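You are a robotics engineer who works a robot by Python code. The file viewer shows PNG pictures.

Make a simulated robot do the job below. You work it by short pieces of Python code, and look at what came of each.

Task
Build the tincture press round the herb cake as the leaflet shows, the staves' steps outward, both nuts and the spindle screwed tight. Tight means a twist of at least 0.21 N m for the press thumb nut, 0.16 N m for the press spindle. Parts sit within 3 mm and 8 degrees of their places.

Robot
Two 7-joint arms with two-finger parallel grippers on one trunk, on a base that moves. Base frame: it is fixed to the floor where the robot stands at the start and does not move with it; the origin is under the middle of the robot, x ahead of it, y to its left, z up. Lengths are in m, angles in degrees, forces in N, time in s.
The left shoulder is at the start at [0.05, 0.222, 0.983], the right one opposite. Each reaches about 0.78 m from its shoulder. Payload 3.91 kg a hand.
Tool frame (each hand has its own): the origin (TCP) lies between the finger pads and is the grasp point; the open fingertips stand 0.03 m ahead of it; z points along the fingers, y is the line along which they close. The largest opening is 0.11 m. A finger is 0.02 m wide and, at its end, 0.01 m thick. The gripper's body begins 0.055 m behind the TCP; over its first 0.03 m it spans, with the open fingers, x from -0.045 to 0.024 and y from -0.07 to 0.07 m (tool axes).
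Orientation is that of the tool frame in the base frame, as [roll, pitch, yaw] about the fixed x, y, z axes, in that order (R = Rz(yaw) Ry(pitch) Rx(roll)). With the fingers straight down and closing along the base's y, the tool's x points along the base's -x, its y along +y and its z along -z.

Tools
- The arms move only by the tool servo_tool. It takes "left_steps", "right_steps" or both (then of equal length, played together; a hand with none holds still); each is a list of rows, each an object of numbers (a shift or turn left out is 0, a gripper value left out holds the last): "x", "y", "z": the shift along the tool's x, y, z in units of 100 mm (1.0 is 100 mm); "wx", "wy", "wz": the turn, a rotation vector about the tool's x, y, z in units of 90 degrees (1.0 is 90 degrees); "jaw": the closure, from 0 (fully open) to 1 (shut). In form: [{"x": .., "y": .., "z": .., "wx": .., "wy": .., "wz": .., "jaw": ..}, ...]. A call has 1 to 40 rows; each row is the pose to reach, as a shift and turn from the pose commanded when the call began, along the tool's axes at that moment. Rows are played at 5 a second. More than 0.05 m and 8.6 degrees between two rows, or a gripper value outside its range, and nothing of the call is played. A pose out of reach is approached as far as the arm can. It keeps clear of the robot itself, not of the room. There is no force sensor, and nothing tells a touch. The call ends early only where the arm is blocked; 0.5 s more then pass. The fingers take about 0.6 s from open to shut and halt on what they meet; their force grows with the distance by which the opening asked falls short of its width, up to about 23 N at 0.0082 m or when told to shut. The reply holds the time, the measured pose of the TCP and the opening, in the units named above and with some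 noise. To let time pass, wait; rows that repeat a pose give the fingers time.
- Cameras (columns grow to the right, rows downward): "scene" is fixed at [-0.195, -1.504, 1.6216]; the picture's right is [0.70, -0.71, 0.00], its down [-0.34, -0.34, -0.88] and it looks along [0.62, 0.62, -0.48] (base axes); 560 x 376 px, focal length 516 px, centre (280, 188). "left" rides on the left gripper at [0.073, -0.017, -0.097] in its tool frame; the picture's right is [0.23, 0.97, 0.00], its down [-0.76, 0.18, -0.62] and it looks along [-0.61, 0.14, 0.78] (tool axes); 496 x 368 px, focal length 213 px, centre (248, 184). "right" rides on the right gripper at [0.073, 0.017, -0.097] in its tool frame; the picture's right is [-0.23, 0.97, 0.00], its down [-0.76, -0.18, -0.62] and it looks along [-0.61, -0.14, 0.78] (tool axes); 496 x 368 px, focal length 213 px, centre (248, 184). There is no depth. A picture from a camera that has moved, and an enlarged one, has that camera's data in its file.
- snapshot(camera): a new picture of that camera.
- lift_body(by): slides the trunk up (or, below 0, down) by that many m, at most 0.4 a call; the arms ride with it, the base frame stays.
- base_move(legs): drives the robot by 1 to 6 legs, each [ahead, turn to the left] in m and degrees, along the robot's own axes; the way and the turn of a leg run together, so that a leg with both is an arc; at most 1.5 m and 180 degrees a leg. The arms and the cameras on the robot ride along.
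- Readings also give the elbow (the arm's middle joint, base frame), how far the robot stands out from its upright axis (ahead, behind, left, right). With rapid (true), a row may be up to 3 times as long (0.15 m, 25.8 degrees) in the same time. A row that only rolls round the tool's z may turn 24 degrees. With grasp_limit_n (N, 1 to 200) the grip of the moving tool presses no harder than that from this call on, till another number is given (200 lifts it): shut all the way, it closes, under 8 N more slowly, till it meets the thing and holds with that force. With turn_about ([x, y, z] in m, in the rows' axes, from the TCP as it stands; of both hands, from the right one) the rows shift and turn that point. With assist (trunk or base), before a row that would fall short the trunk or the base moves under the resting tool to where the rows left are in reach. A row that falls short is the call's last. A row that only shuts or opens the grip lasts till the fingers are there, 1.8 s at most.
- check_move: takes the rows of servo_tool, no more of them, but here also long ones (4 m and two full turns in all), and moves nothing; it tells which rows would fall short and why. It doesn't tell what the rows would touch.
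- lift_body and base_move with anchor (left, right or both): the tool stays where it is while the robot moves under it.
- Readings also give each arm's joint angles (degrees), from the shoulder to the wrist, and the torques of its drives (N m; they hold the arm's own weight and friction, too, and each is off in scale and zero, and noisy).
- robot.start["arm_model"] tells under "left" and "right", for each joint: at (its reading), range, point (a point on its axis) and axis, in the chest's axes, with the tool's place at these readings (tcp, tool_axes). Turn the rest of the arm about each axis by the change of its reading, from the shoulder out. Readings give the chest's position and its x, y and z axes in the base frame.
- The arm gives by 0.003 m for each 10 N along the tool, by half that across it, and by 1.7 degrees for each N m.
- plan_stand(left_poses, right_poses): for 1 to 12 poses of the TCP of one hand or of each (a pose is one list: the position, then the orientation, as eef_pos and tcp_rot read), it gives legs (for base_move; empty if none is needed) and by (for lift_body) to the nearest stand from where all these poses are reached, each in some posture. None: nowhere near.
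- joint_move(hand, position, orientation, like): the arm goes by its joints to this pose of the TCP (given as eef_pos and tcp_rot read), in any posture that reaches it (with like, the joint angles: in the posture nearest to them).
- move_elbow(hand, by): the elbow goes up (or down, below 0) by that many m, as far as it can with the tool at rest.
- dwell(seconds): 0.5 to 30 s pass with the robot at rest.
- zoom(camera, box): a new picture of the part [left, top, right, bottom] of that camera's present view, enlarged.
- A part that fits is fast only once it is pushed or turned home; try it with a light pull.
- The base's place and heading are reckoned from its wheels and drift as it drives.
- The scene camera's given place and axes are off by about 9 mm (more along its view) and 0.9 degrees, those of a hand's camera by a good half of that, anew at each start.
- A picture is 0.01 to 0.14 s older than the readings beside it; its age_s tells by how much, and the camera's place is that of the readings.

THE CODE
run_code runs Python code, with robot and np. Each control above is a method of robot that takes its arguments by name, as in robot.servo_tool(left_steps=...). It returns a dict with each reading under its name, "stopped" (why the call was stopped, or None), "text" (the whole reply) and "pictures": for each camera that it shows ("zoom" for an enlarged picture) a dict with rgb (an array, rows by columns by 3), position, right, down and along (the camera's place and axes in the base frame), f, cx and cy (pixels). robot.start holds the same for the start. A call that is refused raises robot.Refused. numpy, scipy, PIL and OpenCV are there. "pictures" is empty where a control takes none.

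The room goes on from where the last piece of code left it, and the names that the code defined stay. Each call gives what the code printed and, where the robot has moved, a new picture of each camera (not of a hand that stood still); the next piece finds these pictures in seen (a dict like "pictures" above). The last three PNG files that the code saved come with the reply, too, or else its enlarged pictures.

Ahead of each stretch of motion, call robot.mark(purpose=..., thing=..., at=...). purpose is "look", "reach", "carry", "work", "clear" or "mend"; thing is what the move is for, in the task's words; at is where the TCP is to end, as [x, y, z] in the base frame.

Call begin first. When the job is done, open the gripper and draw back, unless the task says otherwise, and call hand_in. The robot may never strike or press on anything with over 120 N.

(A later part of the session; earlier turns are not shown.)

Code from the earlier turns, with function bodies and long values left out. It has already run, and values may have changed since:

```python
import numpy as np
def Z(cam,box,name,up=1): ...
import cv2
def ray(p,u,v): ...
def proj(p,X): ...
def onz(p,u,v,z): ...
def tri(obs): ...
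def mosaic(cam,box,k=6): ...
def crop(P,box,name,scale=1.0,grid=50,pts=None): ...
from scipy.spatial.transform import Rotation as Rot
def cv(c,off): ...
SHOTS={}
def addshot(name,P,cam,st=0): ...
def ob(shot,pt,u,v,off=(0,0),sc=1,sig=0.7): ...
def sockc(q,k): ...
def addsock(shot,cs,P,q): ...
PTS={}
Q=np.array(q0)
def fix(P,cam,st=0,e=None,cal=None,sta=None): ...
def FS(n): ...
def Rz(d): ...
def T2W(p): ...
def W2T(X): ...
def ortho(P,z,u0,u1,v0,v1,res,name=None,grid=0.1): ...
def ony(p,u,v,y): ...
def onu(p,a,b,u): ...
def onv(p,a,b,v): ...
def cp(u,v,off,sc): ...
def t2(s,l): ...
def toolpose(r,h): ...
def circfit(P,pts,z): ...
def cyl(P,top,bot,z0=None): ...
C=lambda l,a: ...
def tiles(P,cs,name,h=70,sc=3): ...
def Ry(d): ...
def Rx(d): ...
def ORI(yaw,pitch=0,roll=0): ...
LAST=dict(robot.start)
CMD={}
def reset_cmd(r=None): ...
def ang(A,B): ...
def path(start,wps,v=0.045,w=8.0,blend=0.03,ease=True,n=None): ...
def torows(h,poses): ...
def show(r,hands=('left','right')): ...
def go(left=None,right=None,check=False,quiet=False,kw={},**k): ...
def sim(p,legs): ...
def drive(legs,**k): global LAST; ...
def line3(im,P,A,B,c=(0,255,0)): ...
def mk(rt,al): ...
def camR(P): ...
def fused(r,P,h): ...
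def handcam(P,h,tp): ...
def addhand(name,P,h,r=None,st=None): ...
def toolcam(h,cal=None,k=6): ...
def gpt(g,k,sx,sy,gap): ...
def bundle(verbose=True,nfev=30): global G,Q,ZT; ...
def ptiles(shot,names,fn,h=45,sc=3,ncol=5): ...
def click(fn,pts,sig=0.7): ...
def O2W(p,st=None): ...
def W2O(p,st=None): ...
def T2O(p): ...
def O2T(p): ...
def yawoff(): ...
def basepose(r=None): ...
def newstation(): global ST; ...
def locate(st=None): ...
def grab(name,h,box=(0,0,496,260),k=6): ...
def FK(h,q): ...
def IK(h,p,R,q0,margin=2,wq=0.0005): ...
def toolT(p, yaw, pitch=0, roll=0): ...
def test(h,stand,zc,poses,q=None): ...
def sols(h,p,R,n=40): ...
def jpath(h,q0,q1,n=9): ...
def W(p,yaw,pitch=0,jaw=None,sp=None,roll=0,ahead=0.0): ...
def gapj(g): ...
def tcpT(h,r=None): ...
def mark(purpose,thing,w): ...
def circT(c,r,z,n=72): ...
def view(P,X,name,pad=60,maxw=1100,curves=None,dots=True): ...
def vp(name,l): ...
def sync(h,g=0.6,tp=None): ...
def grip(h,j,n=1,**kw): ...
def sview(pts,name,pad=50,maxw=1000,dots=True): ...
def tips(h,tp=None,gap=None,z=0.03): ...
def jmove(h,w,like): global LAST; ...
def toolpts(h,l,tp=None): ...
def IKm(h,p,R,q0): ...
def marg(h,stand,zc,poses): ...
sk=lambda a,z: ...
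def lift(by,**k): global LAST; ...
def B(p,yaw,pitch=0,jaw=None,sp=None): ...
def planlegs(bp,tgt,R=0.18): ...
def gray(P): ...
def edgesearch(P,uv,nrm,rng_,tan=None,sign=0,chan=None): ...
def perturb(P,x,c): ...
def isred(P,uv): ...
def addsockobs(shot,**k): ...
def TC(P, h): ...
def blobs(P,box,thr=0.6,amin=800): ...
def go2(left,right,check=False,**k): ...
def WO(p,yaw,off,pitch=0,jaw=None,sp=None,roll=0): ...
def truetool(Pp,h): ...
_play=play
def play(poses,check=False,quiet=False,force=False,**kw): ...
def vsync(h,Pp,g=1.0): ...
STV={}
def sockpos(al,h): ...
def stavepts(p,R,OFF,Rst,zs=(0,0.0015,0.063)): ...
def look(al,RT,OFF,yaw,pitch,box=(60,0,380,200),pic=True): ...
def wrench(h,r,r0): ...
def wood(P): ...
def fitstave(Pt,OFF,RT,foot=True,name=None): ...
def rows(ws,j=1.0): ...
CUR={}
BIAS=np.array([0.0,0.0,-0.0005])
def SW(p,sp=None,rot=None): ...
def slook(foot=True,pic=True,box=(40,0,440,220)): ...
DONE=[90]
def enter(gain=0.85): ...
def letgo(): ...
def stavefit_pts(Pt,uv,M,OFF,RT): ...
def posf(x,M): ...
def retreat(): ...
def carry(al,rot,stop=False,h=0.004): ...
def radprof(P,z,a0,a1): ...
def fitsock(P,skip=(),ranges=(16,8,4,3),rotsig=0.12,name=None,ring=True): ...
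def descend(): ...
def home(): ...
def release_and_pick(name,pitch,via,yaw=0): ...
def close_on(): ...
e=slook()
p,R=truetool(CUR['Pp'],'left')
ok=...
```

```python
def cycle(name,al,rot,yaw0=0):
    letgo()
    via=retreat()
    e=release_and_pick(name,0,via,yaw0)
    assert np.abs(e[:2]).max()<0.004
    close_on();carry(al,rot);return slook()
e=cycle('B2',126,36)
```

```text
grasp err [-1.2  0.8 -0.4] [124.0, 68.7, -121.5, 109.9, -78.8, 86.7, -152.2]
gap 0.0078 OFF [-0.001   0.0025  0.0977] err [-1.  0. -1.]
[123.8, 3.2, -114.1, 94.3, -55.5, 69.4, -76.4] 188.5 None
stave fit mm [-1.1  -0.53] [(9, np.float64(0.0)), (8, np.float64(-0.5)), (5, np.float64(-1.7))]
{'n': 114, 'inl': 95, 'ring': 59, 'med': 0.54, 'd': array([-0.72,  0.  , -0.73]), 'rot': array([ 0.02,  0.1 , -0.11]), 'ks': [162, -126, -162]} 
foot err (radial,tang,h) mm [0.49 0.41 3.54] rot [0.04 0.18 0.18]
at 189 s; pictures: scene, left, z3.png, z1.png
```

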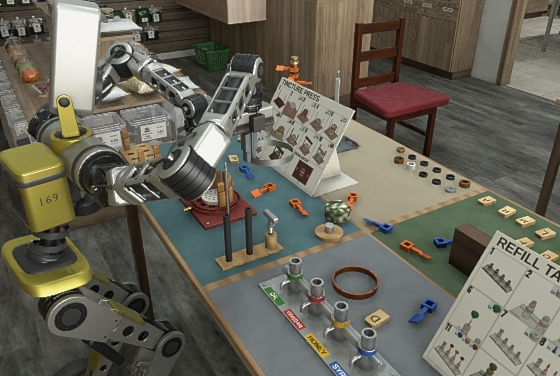

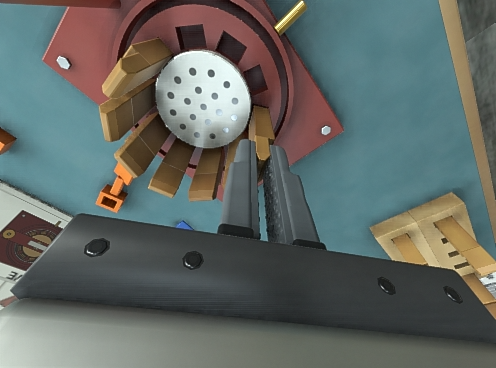

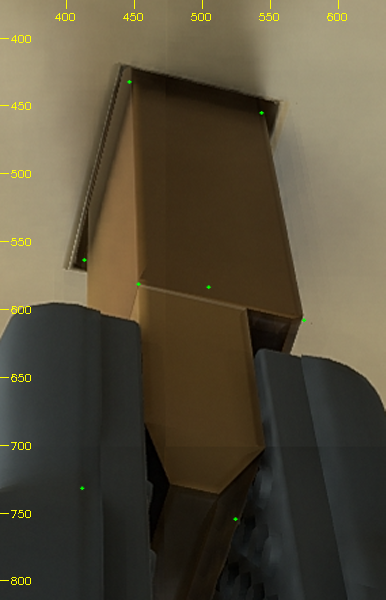

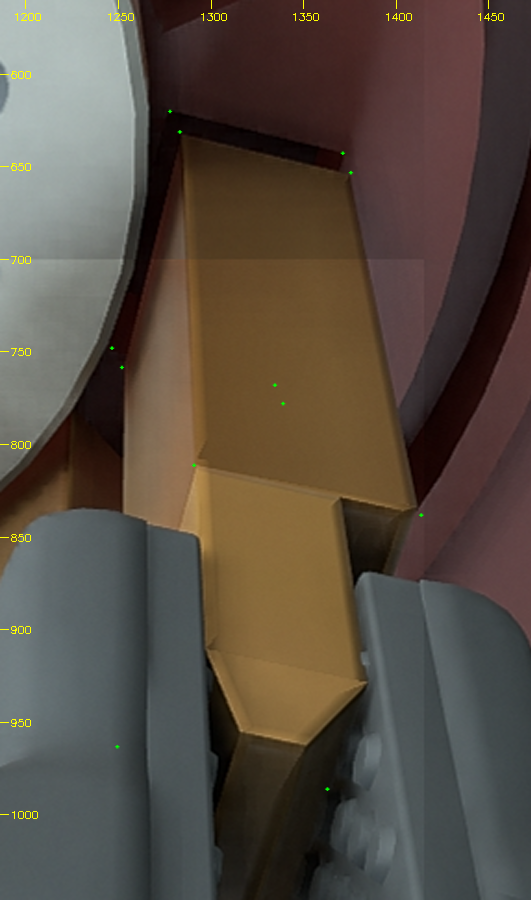

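```python
def seat():
    e=CUR['e']
    if np.abs(e[:2]).max()>1.0: return enter() and home()
    al=CUR['al'];vsync('left',CUR['Pp'],0.85);mark('work','stave',SW(sockpos(al,-0.014)))
    r=play({'left':rows([SW(sockpos(al,h)) for h in(0.001,-0.0015,-0.005,-0.010,-0.014,-0.0158)])},quiet=True)
    F=wrench('left',r,CUR['r0']);e=slook(False);print('force',F);return e[2]<-11.8
ok=seat();print(ok)
if ok: e=cycle('A0',162,72)
```

```text
{'n': 107, 'inl': 90, 'ring': 60, 'med': 0.59, 'd': array([-0.28, -0.23,  0.26]), 'rot': array([ 0.01,  0.17, -0.09]), 'ks': [162, -126, -162]} 
foot err (radial,tang,h) mm [-0.9   0.9  -9.85] rot [0.01 0.08 0.24]
force [  2.5  -2.2 -15.5]
False
at 190 s; pictures: scene, left, z1.png
```

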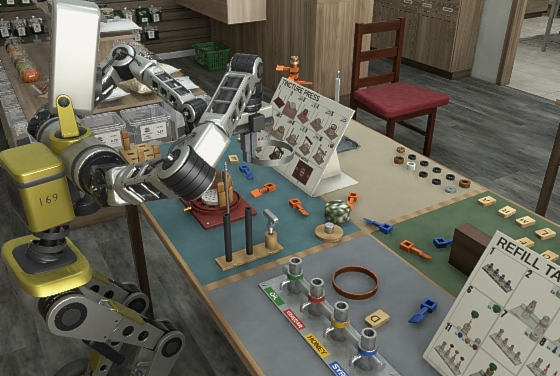

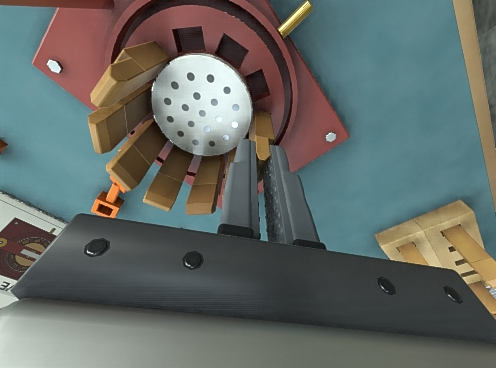

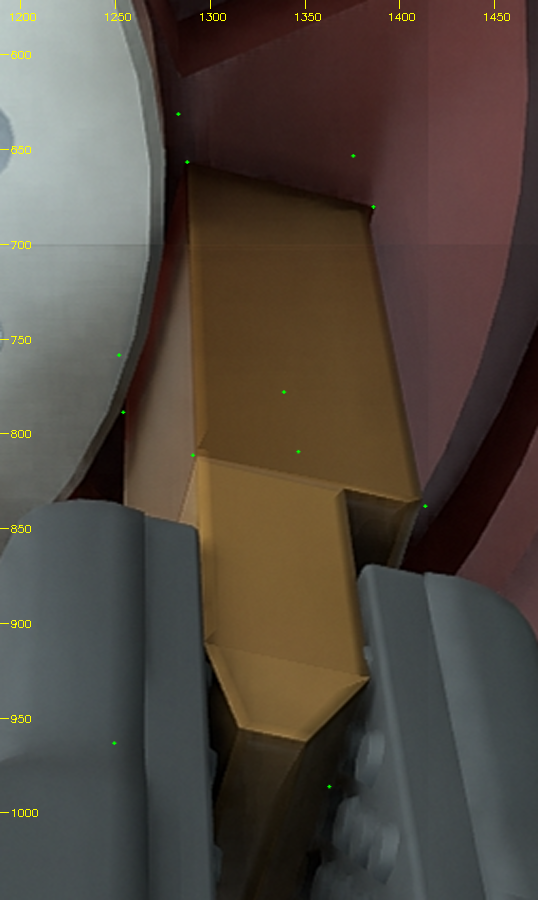

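```python
def slip():
    A=TC(SHOTS['LG'],'left');B_=TC(SHOTS['LS'],'left');s=STV[CUR['name']]['s']
    X=CUR['OFF0']+CUR['RT'].T@np.array([-0.009,-0.0025*s,0.086]);ua=proj(A,X);ub=proj(B_,X)
    def gm(P,c,h):
        x,y=int(round(c[0])),int(round(c[1]));g=cv2.GaussianBlur(np.log(P['rgb'][y-h:y+h,x-h:x+h].astype(np.float32).mean(-1)+10),(0,0),1.2)
        return np.minimum(np.hypot(cv2.Sobel(g,-1,1,0),cv2.Sobel(g,-1,0,1)),0.25)
    m=cv2.matchTemplate(gm(B_,ub,75),gm(A,ua,40),cv2.TM_CCOEFF_NORMED);m[:,:25]=-1;m[:,46:]=-1
    j,i=np.unravel_index(np.argmax(m),m.shape);k=(proj(A,X+[0,0,0.001])-ua)[1]
    return (j-35)/k*1e-3,m.max(),(i-35,j-35)
CUR['OFF0']=np.array([-0.001,0.0025,0.0977]);print(slip())
_close_on=close_on
def close_on(): _close_on();CUR['OFF0']=CUR['OFF'].copy()
def slook1():
    grab('LS','left',(180,40,340,220));dz,q,ij=slip();print('slip mm',round(dz*1e3,1),round(q,2),ij)
    if q>0.45 and -0.002<dz<0.007: CUR['OFF']=CUR['OFF0']+[0,0,dz]
    return slook()
def letgo():
    al=CUR['al'];DONE.append(al);mark('clear','stave',SW(sockpos(al,0.04)))
    play({'left':[SW(sockpos(al,CUR['e'][2]*1e-3-0.001))[:2]+(gapj(0.023),)]},quiet=True)
def cycle(name,al,rot,yaw0=0,stop=False,via=None):
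    letgo()
    e=release_and_pick(name,0,via or retreat(),yaw0)
    assert np.abs(e[:2]).max()<0.004
    close_on();carry(al,rot,stop,h=0.005);return slook1()
e=cycle('A0',162,72)
```

```text
(np.float64(0.002351500430843131), np.float32(0.67946273), (np.int64(-2), np.int64(-13)))
grasp err [-0.2  1.   1.8] [127.7, 66.1, -121.9, 130.1, -77.0, 83.1, -130.5]
gap 0.008 OFF [-0.0001  0.0025  0.0992] err [-0.1  0.8  0.5]
[131.5, -3.3, -119.4, 94.8, -45.3, 62.8, -42.4] 198.8 None
slip mm -0.2 0.76 (np.int64(-1), np.int64(1))
stave fit mm [-0.96  0.11] [(9, np.float64(0.1)), (8, np.float64(0.0)), (0, None)]
{'n': 95, 'inl': 85, 'ring': 60, 'med': 0.45, 'd': array([-0.9 , -0.05,  0.23]), 'rot': array([-0.04,  0.09, -0.07]), 'ks': [-126, -162]} 
foot err (radial,tang,h) mm [-0.16  1.9   5.2 ] rot [-0.24  0.01 -0.02]
at 199 s; pictures: scene, left, z3.png, z1.png
```

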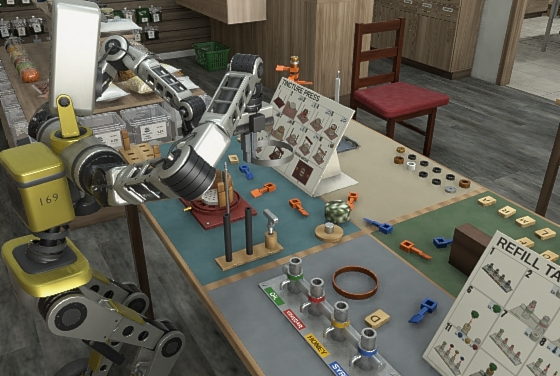

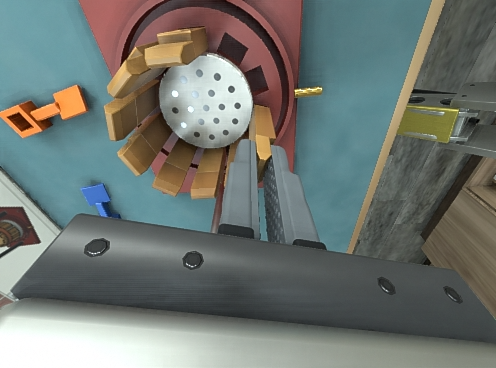

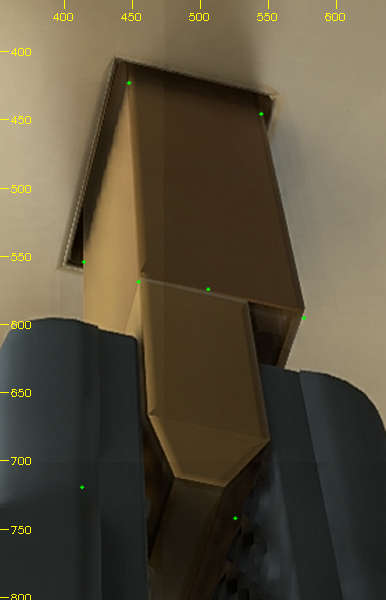

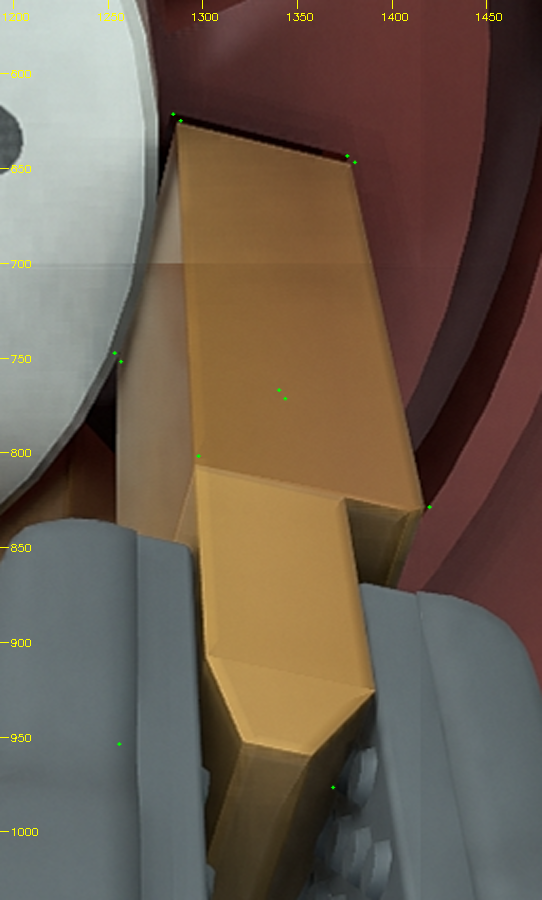

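```python
ok=seat();print(ok)
if ok:
    p,R=SW(sockpos(162,-0.014))[:2]
    via=[(p+[0,0,0.022],R,None,0.03),(p+[0,0,0.055],R),W([-0.085,0.10,0.985],100,0),W([-0.11,0.35,0.98],160,0)]
    letgo()
    e=release_and_pick('A4',0,via,180)
    assert np.abs(e[:2]).max()<0.004
    close_on()
```

```text
{'n': 96, 'inl': 85, 'ring': 60, 'med': 0.44, 'd': array([-0.25, -0.1 ,  0.02]), 'rot': array([-0.02,  0.1 , -0.14]), 'ks': [-126, -162]} 
foot err (radial,tang,h) mm [-0.17 -0.11 -3.91] rot [-0.22  0.02 -0.04]
force [ 0.4  0.1 -0.5]
{'n': 95, 'inl': 84, 'ring': 59, 'med': 0.44, 'd': array([ 0.24, -0.25, -0.45]), 'rot': array([-0.03,  0.09, -0.16]), 'ks': [-126, -162]} 
foot err (radial,tang,h) mm [  0.44  -0.07 -13.07] rot [-0.19  0.01 -0.04]
force [ 1.3 -0.8 -6.2]
True
grasp err [-3.8  2.5  0.2] [136.2, 86.7, -129.2, 106.8, -85.9, 95.8, 9.6]
gap 0.0079 OFF [0.0001 0.0025 0.0999] err [-0.1  0.3  1.2]
at 207 s; pictures: scene, left, z1.png, z3.png
```

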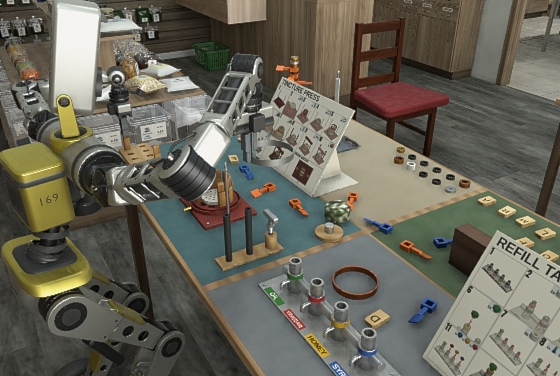

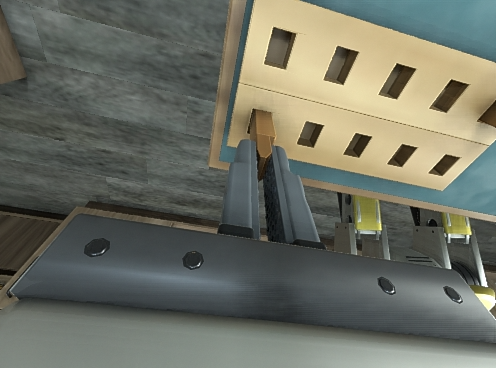

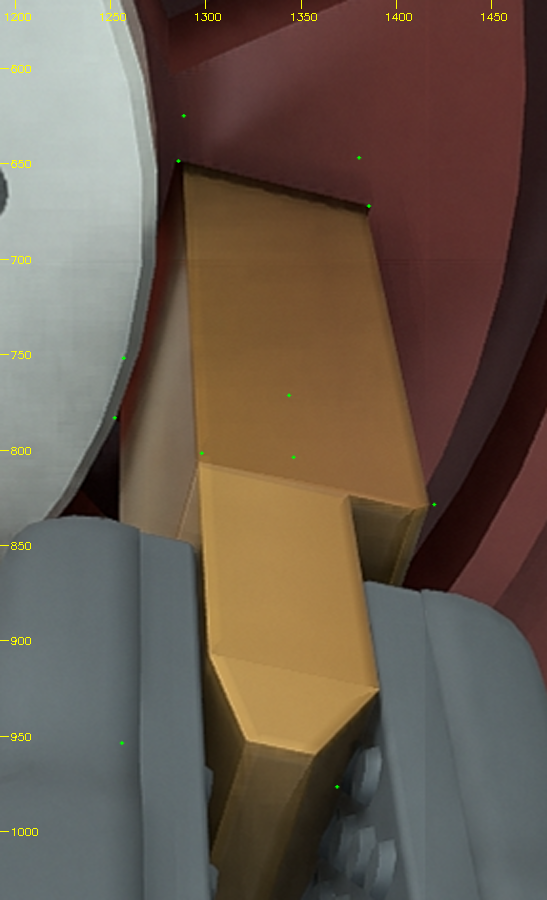

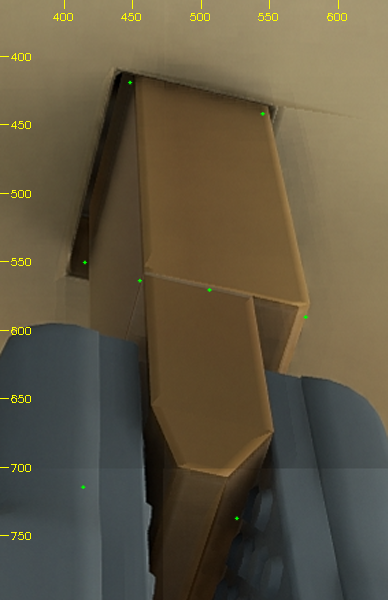

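```python
def carry(al,rot,stop=False,h=0.005):
    s=STV[CUR['name']];CUR.update(al=al,rot=rot);assert (90*s['s']+rot-al)%360==0
    y0=CUR['yaw0'];f=lambda k:y0+(rot-y0)*k
    p0,R0=CMD['left'];out=np.array([np.cos(np.radians(al)),np.sin(np.radians(al)),0])
    hv=np.array(sockpos(al,h))+0.0008*out;top=np.r_[hv[:2]+0.002*out[:2],0.925]
    via=[SW([-0.085,0.27,0.925],rot=f(0.45)),SW([-0.075,0.11,0.925],rot=f(0.85))] if s['v']>0.35 else [SW([-0.075,0.11,0.925],rot=f(0.7))]
    wp=[(p0+[0,0,0.025],R0,None,0.025),(p0+[0,0,0.085],R0),(p0+[0,0,0.11],R0,None,0.04)]+via+[SW(top,sp=0.035)]
    CUR['down']=[SW(top-[0,0,0.03],sp=0.022),SW(hv+[0,0,0.025]+0.0015*out,sp=0.04),SW(hv,sp=0.015)]
    mark('carry','stave',SW(hv))
    ps=path((*CMD['left'],1.0),wp)
    if not stop: ps+=path((*ps[-1][:2],1.0),CUR['down'])
    r=play({'left':ps},quiet=True);print(r['left_joint angles'],r['time'],r['stopped']);CUR['r0']=r
    if r['stopped']: raise RuntimeError('stopped')
p,R=CMD['left'];CMD['left']=(p-Rz(yawoff())@np.array([-3.8,2.5,0])*1e-3*0.0,R)
carry(-162,108);e=slook1()
```

```text
[117.2, -3.0, -104.0, 89.6, -62.0, 76.4, 4.0] 211.6 None
slip mm -0.6 0.84 (np.int64(0), np.int64(3))
stave fit mm [-0.09  0.57] [(9, np.float64(-0.1)), (8, np.float64(0.0)), (0, None)]
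{'n': 81, 'inl': 76, 'ring': 61, 'med': 0.36, 'd': array([ 0.52, -0.17, -0.45]), 'rot': array([-0.04,  0.08, -0.12]), 'ks': [-126]} 
foot err (radial,tang,h) mm [-0.16  1.72  5.78] rot [-0.05 -0.09  0.  ]
at 212 s; pictures: scene, left, z1.png
```

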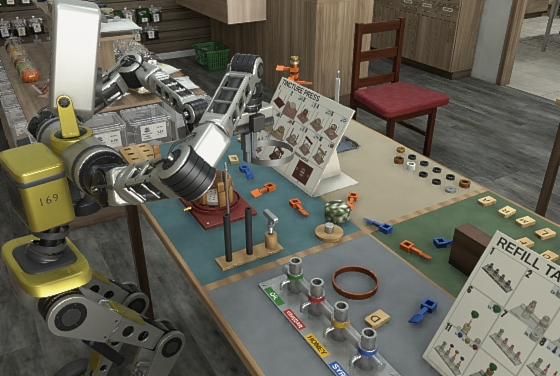

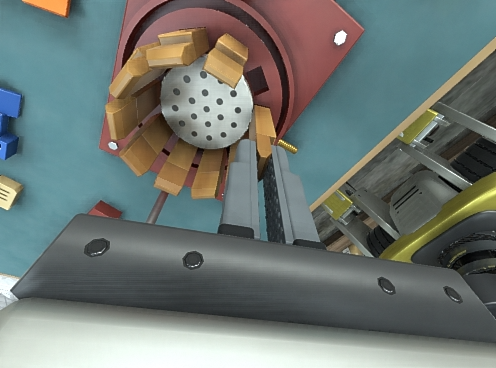

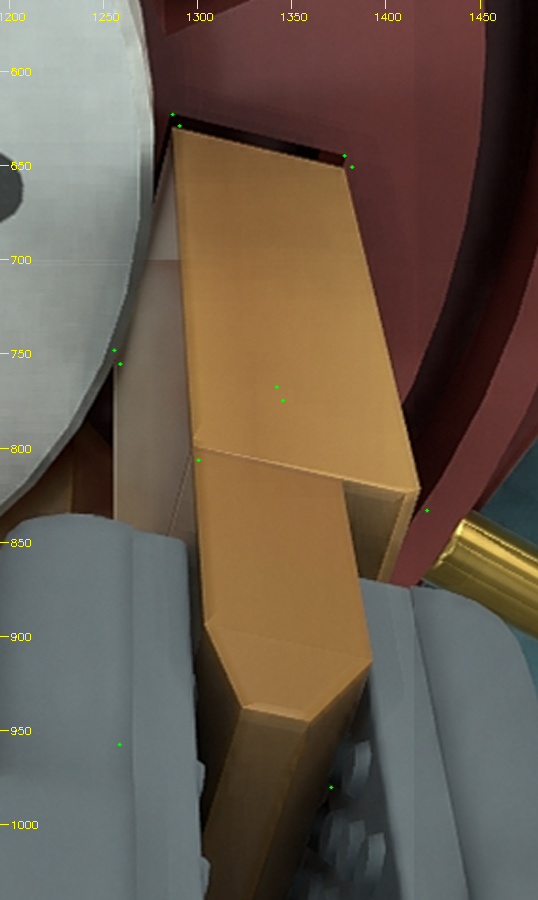

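```python
CUR['OFF'][1]-=0.0003
ok=seat();print(ok)
if ok: e=cycle('B0',-126,-36)
```

```text
{'n': 73, 'inl': 66, 'ring': 58, 'med': 0.45, 'd': array([0.52, 0.59, 0.88]), 'rot': array([-0.03,  0.02, -0.05]), 'ks': [-126]} 
foot err (radial,tang,h) mm [-0.2   0.82 -4.87] rot [-0.05 -0.1   0.1 ]
force [-0.2 -0.9 -0.1]
{'n': 74, 'inl': 68, 'ring': 58, 'med': 0.44, 'd': array([0.1 , 0.46, 0.15]), 'rot': array([ 0.  , -0.  , -0.05]), 'ks': [-126]} 
foot err (radial,tang,h) mm [ -0.33   0.66 -12.76] rot [-0.11 -0.13  0.08]
force [  1.3  -2.4 -10.7]
True
grasp err [-0.8  0.4  1.8] [104.2, 61.2, -97.6, 117.9, -82.0, 91.3, -133.4]
gap 0.0077 OFF [-0.0005 -0.0025  0.0999] err [-0.5 -0.2  1.2]
[106.0, -6.7, -93.2, 81.5, -73.6, 87.4, -138.3] 223.5 None
slip mm -0.0 0.63 (np.int64(0), np.int64(0))
stave fit mm [0.86 0.23] [(9, np.float64(0.2)), (8, np.float64(-0.8)), (8, np.float64(-2.8))]
{'n': 63, 'inl': 63, 'ring': 59, 'med': 0.3, 'd': array([-0.74,  0.18, -0.26]), 'rot': array([0.04, 0.07, 0.08]), 'ks': []} 
foot err (radial,tang,h) mm [2.49 1.75 6.79] rot [-0.08 -0.01  0.42]
at 224 s; pictures: scene, left, z3.png, z1.png
```

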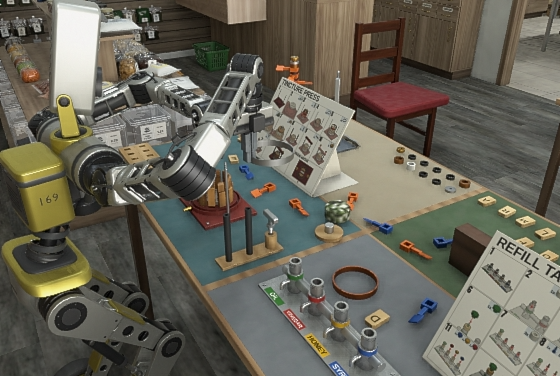

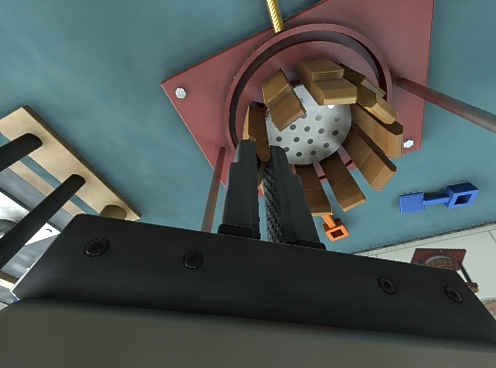

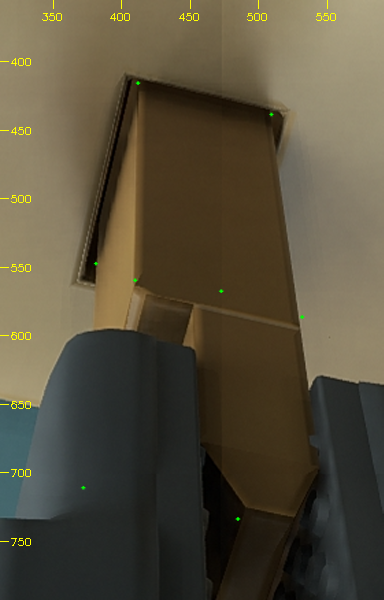

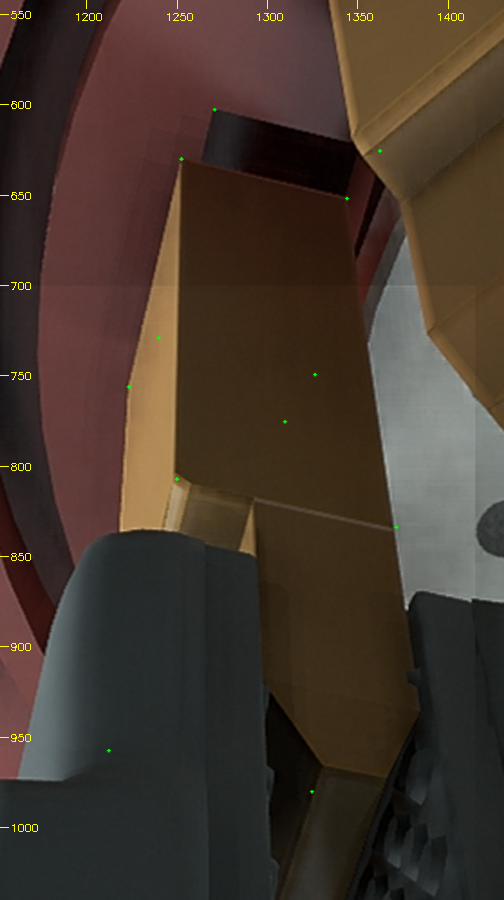

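```python
ok=seat();print(ok)
if ok:
    letgo();p,R=CMD['left']
    g=W([-0.07,0.25,1.02],-15,0,gapj(0.05));mark('clear','stave',g)
    r=go([(p+[0,0,0.022],R,None,0.03),(p+[0,0,0.06],R),W([-0.08,0.04,1.0],-30,0),g])
    grab('LO','left',(0,0,300,220));Pp,info,x=fitsock(FS('LO'),skip=DONE);print(info)
    def stavetops(z=0.9022): 
        return np.array([T2W(np.r_[(Rz(a)@[0.0466+dr,dt,0])[:2],z]) for a in range(-162,180,36) for dr in(-0.0018,0.0018) for dt in(-0.0087,0.0087)])
    view(Pp,np.vstack([stavetops(),circT([0,0],0.068,Q[2],24)]),'z2.png')
    sview(np.vstack([stavetops(),circT([0,0],0.068,Q[2],24)]),'z3.png');
```

```text
{'n': 65, 'inl': 65, 'ring': 59, 'med': 0.33, 'd': array([0.04, 0.03, 0.34]), 'rot': array([0.01, 0.02, 0.07]), 'ks': []} 
foot err (radial,tang,h) mm [-0.65  0.17 -5.91] rot [ 0.13  0.03 -0.17]
force [ 0.4  1.2 -0.9]
{'n': 65, 'inl': 65, 'ring': 60, 'med': 0.38, 'd': array([-0.82,  0.25,  0.14]), 'rot': array([-0.05,  0.02,  0.  ]), 'ks': []} 
foot err (radial,tang,h) mm [ -1.12  -0.41 -13.04] rot [ 0.14 -0.08 -0.16]
force [ 0.6 -0.4 -8.6]
True
left pos [ 0.7473 -0.072   1.0203] err mm [ 1.7 -0.4  0.3] rot err [ 0.09 -0.04 -0.26] gap 0.0502 
   q [116.2, 46.5, -89.8, 110.9, -66.1, 101.3, -138.5] tq [10.01, -0.91, 5.28, -1.58, 0.11, 0.06, -0.03] elb [0.6226, 0.183, 1.1481]
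t 229.3 stopped None base [0.3703, -0.239, -0.7] chest [0.3688, -0.2398, 1.0495] out [0.422, 0.293, 0.483, 0.56]
{'n': 55, 'inl': 55, 'ring': 55, 'med': 0.16, 'd': array([-0.95,  0.6 , -0.76]), 'rot': array([ 0.09,  0.07, -0.  ]), 'ks': []}
at 229 s; pictures: scene, left, z1.png, z2.png, z3.png
```

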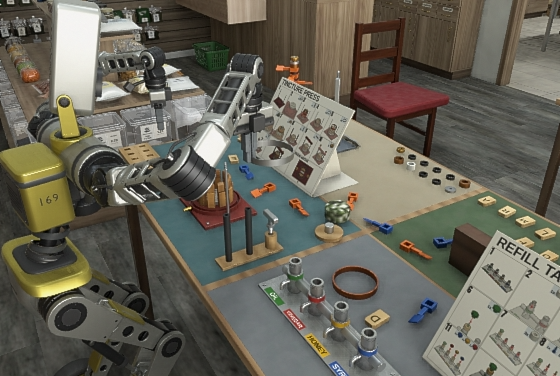

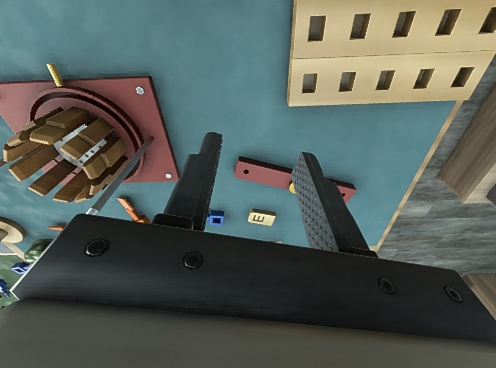

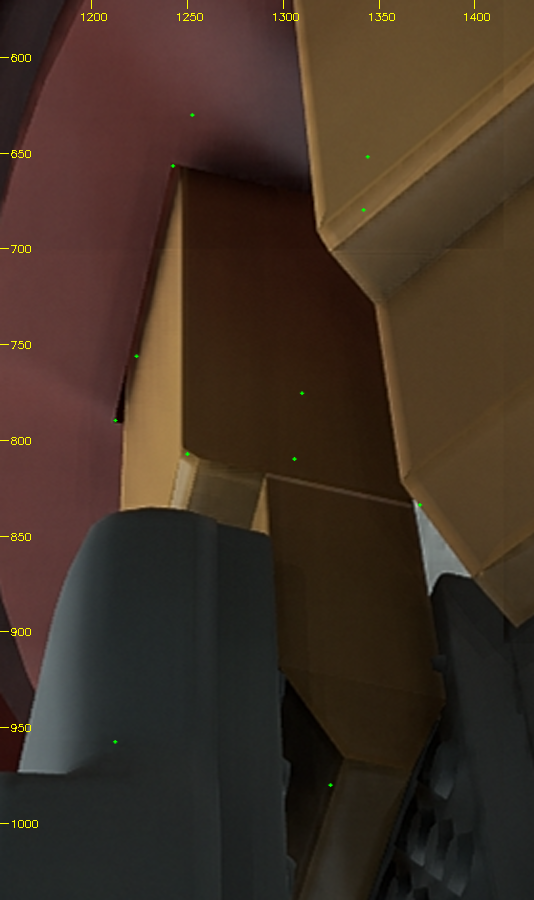

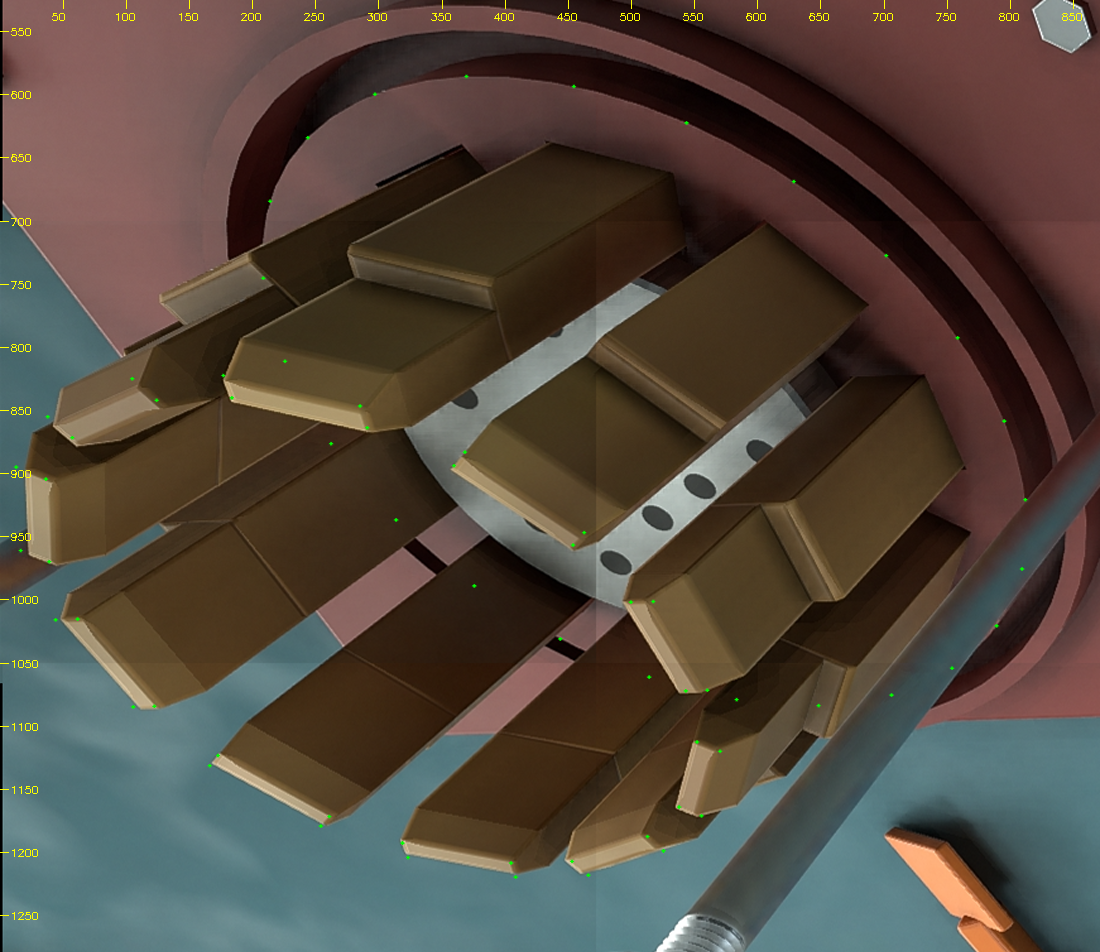

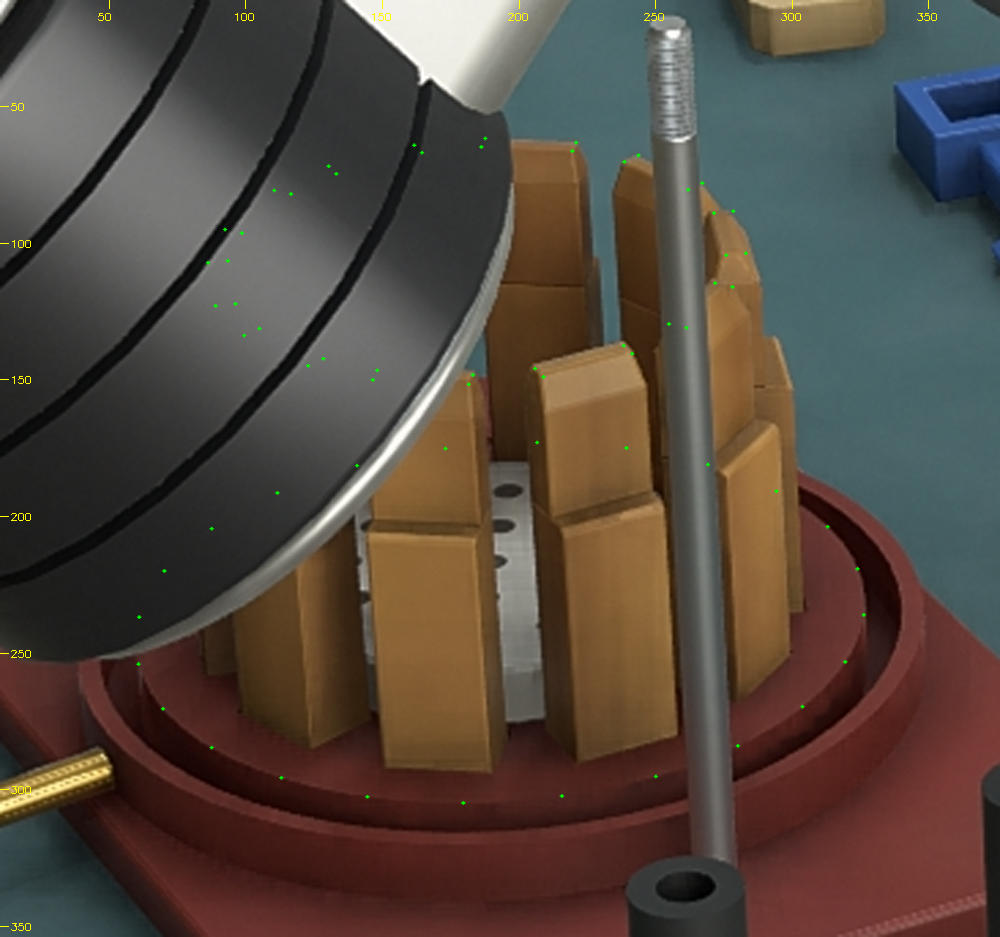

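```python
import inspect
from PIL import Image
for c in ['scene','left','right']:
    P=robot.snapshot(camera=c)['pictures'][c]
    Image.fromarray(P['rgb']).resize((P['rgb'].shape[1]*2,P['rgb'].shape[0]*2),Image.LANCZOS).save(f'now_{c}.png')
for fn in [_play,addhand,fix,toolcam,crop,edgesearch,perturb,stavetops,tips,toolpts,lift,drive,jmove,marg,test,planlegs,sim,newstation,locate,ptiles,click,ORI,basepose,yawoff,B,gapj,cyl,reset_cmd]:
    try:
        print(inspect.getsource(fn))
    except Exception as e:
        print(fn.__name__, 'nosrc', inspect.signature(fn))
print(Q, basepose(), tcpT('right'), tcpT('left'))
```

```text
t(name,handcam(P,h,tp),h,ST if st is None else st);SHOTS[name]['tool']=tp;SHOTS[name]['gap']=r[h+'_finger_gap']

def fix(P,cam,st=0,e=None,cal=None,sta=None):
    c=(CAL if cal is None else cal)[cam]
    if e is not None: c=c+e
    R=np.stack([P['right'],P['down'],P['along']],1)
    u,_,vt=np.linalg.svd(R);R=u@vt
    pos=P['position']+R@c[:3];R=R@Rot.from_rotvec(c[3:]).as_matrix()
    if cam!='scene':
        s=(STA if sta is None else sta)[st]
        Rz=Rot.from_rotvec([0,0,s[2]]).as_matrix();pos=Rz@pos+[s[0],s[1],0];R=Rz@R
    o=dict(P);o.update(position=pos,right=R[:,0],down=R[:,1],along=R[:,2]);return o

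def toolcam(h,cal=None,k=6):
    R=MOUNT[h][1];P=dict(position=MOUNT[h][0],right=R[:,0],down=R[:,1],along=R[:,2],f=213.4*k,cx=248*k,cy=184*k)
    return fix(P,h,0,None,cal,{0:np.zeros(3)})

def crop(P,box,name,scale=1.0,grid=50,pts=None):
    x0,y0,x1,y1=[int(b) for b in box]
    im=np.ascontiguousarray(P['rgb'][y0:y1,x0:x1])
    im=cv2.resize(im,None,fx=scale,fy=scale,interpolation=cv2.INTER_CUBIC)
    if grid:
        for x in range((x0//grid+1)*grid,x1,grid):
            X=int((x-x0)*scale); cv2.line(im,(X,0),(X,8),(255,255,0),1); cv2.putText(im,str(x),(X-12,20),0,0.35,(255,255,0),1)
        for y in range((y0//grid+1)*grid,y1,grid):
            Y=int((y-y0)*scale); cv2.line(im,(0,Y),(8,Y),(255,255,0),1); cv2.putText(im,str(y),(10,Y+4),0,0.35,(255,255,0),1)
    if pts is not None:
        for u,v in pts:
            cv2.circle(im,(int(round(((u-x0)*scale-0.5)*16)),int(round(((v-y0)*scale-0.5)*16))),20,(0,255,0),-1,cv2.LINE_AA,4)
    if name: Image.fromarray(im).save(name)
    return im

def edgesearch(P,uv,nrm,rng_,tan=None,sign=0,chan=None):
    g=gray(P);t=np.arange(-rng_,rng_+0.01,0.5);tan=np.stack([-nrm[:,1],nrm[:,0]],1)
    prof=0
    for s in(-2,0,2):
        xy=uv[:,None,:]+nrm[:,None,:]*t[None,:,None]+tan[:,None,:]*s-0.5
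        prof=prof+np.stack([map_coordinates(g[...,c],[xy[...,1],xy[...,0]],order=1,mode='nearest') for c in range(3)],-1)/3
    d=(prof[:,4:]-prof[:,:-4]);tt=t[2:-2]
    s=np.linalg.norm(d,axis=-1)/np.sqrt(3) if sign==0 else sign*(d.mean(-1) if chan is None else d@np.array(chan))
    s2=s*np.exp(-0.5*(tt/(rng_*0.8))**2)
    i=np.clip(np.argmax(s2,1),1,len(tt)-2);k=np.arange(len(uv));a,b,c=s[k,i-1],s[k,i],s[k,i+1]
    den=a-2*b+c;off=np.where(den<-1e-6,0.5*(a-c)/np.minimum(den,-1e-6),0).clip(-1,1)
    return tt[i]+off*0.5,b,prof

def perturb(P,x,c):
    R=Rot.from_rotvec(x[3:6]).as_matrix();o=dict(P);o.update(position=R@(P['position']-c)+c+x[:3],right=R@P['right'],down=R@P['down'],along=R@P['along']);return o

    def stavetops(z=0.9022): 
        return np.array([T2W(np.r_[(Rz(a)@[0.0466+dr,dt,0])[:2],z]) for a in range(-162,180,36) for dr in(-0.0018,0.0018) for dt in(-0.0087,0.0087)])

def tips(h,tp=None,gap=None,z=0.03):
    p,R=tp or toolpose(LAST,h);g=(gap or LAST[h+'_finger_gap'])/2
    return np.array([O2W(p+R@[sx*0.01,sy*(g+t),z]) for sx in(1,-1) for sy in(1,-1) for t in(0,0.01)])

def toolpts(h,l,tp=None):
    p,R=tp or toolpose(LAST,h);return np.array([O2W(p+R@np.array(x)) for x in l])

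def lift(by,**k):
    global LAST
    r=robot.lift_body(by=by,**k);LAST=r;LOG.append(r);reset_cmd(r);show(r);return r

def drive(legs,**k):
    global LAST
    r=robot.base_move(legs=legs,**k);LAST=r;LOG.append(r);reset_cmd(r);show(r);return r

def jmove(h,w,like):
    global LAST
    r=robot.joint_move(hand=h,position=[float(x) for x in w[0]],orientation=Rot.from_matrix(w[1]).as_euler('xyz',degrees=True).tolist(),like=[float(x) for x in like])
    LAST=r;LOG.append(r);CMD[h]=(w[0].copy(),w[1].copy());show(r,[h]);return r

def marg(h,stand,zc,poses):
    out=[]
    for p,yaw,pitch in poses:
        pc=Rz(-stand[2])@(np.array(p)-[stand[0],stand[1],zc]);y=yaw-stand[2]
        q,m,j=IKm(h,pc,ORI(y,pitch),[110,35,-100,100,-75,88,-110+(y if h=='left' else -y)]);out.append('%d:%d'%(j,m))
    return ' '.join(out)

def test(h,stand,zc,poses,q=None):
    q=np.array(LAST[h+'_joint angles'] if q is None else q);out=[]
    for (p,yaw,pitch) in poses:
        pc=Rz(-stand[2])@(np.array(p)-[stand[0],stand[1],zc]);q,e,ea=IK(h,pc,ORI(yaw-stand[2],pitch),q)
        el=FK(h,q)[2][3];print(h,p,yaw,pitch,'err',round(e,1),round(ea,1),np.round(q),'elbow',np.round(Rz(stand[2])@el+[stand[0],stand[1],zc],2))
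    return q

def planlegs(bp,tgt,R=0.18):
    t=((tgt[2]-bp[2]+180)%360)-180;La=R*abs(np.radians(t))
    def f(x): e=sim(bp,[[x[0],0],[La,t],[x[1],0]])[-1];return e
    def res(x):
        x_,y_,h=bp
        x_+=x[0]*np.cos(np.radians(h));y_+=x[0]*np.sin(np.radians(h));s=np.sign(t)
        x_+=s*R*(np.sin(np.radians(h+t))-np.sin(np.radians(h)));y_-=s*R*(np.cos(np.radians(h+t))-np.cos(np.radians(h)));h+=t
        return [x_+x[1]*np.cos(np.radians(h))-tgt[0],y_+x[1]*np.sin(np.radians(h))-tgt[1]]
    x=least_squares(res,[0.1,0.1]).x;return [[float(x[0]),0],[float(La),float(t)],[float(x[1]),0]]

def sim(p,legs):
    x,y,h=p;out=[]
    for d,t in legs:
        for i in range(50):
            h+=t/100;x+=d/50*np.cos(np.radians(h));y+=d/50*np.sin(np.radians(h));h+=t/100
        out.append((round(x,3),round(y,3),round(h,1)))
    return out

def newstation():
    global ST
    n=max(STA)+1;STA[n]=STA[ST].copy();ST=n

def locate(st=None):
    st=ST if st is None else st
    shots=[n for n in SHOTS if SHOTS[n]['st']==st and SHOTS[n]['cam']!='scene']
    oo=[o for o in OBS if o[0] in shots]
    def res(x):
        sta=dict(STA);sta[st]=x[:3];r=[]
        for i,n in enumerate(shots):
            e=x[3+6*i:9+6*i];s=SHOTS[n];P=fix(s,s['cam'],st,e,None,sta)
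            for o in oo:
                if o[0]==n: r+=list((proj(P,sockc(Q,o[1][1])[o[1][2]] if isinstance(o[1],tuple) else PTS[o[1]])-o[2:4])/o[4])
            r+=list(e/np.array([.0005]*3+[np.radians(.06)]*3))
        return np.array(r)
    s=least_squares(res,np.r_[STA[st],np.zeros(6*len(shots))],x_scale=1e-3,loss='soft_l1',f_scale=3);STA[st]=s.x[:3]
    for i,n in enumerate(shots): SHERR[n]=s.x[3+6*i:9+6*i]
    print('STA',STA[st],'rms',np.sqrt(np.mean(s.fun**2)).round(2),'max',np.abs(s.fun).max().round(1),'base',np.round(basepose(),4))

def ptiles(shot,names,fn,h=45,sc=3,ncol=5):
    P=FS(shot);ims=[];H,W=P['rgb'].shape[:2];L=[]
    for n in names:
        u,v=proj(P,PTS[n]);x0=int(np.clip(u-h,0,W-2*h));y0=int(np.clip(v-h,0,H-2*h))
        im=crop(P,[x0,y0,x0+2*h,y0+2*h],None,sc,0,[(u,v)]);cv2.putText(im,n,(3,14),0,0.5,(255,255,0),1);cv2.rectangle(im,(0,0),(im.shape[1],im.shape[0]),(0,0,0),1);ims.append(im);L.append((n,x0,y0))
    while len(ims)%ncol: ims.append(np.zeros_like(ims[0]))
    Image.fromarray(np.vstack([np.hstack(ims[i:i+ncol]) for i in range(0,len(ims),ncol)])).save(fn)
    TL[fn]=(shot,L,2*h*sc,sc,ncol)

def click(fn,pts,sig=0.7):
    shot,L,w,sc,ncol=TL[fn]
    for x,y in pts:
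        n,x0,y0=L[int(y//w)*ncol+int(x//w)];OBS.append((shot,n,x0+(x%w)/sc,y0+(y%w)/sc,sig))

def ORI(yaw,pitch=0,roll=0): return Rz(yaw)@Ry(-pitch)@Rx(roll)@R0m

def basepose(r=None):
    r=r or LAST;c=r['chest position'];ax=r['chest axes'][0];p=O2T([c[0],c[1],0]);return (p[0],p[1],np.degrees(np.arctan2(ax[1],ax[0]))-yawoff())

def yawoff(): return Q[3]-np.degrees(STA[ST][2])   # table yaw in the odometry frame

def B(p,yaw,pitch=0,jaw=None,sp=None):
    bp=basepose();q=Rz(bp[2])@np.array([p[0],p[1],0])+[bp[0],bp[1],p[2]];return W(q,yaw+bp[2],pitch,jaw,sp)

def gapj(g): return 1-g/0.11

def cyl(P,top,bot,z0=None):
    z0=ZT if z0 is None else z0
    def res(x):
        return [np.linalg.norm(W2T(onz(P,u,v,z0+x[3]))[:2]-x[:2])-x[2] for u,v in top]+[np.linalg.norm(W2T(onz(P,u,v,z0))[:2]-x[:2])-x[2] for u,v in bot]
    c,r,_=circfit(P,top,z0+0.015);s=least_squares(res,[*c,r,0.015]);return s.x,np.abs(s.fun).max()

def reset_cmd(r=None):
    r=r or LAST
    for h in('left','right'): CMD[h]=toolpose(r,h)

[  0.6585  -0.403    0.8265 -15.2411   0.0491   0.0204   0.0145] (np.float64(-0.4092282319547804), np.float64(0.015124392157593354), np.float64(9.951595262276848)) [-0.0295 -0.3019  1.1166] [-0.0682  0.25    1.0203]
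at 229 s; pictures: now_scene.png, now_left.png, now_right.png
```

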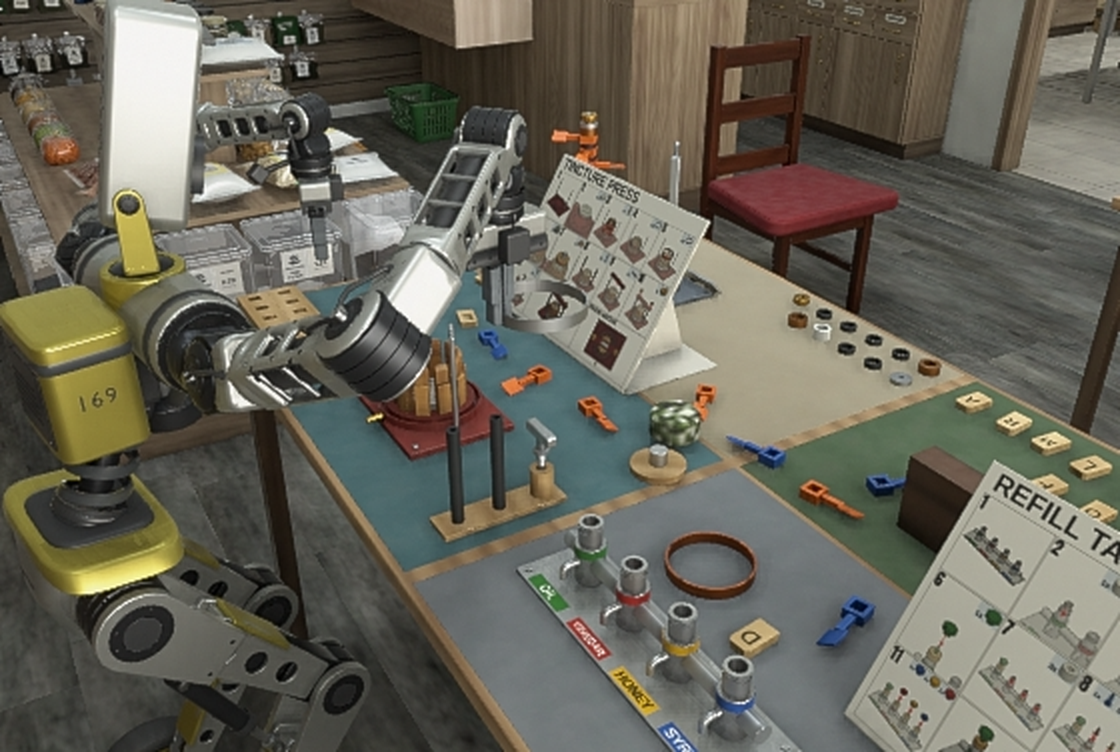

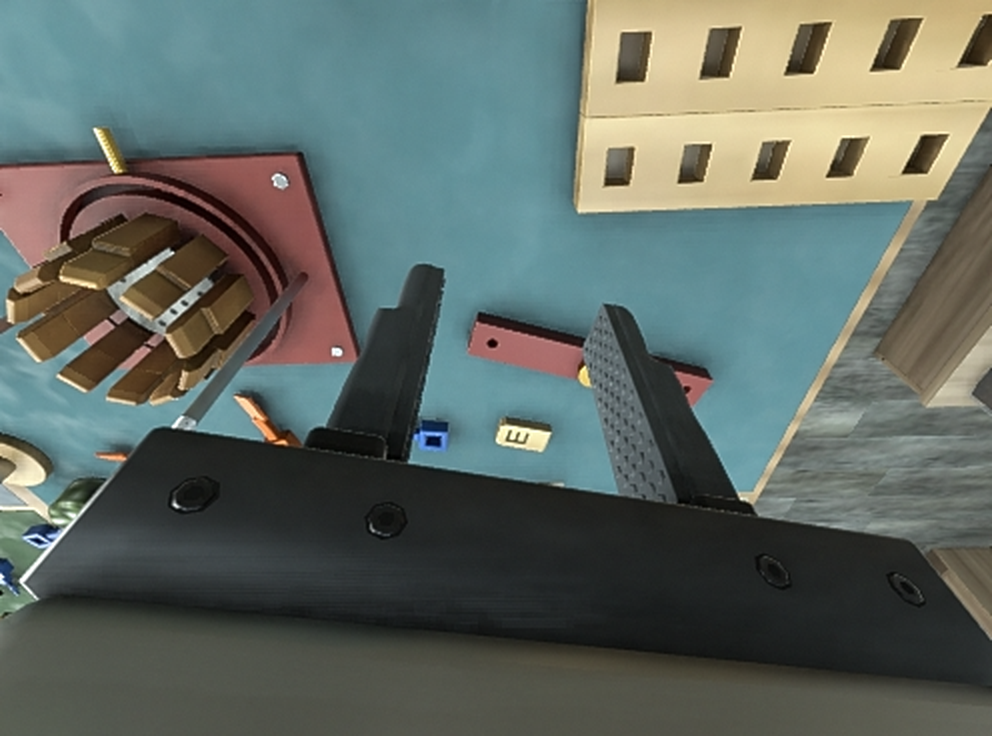

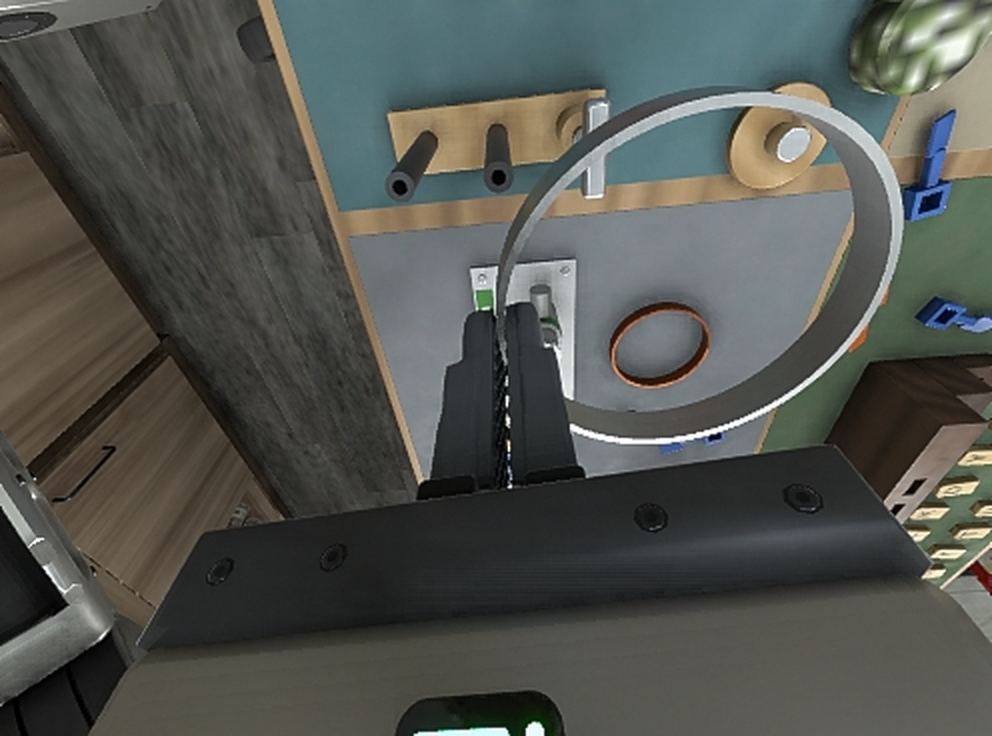

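```python
P=grab('gh1','right',(230,20,470,240))
Pt=TC(SHOTS['gh1'],'right')
def ringpts(x,r,dz,a):
    R=Rot.from_rotvec([x[3],x[4],0]).as_matrix();return x[:3]+(R@np.stack([r*np.cos(a),r*np.sin(a),dz+0*a])).T
a=np.radians(np.arange(0,360,6.))
x0=np.array([0,0.0596,0.018,0,0])
X=np.vstack([ringpts(x0,0.0611,0,a),ringpts(x0,0.0584,0,a),ringpts(x0,0.0584,0.0145,a)])
print(view(Pt,X,'v1.png',pad=30,maxw=1300))
```

```text
([79, 106, 1374, 1236], 1.0038610038610039)
at 229 s; pictures: v1.png
```

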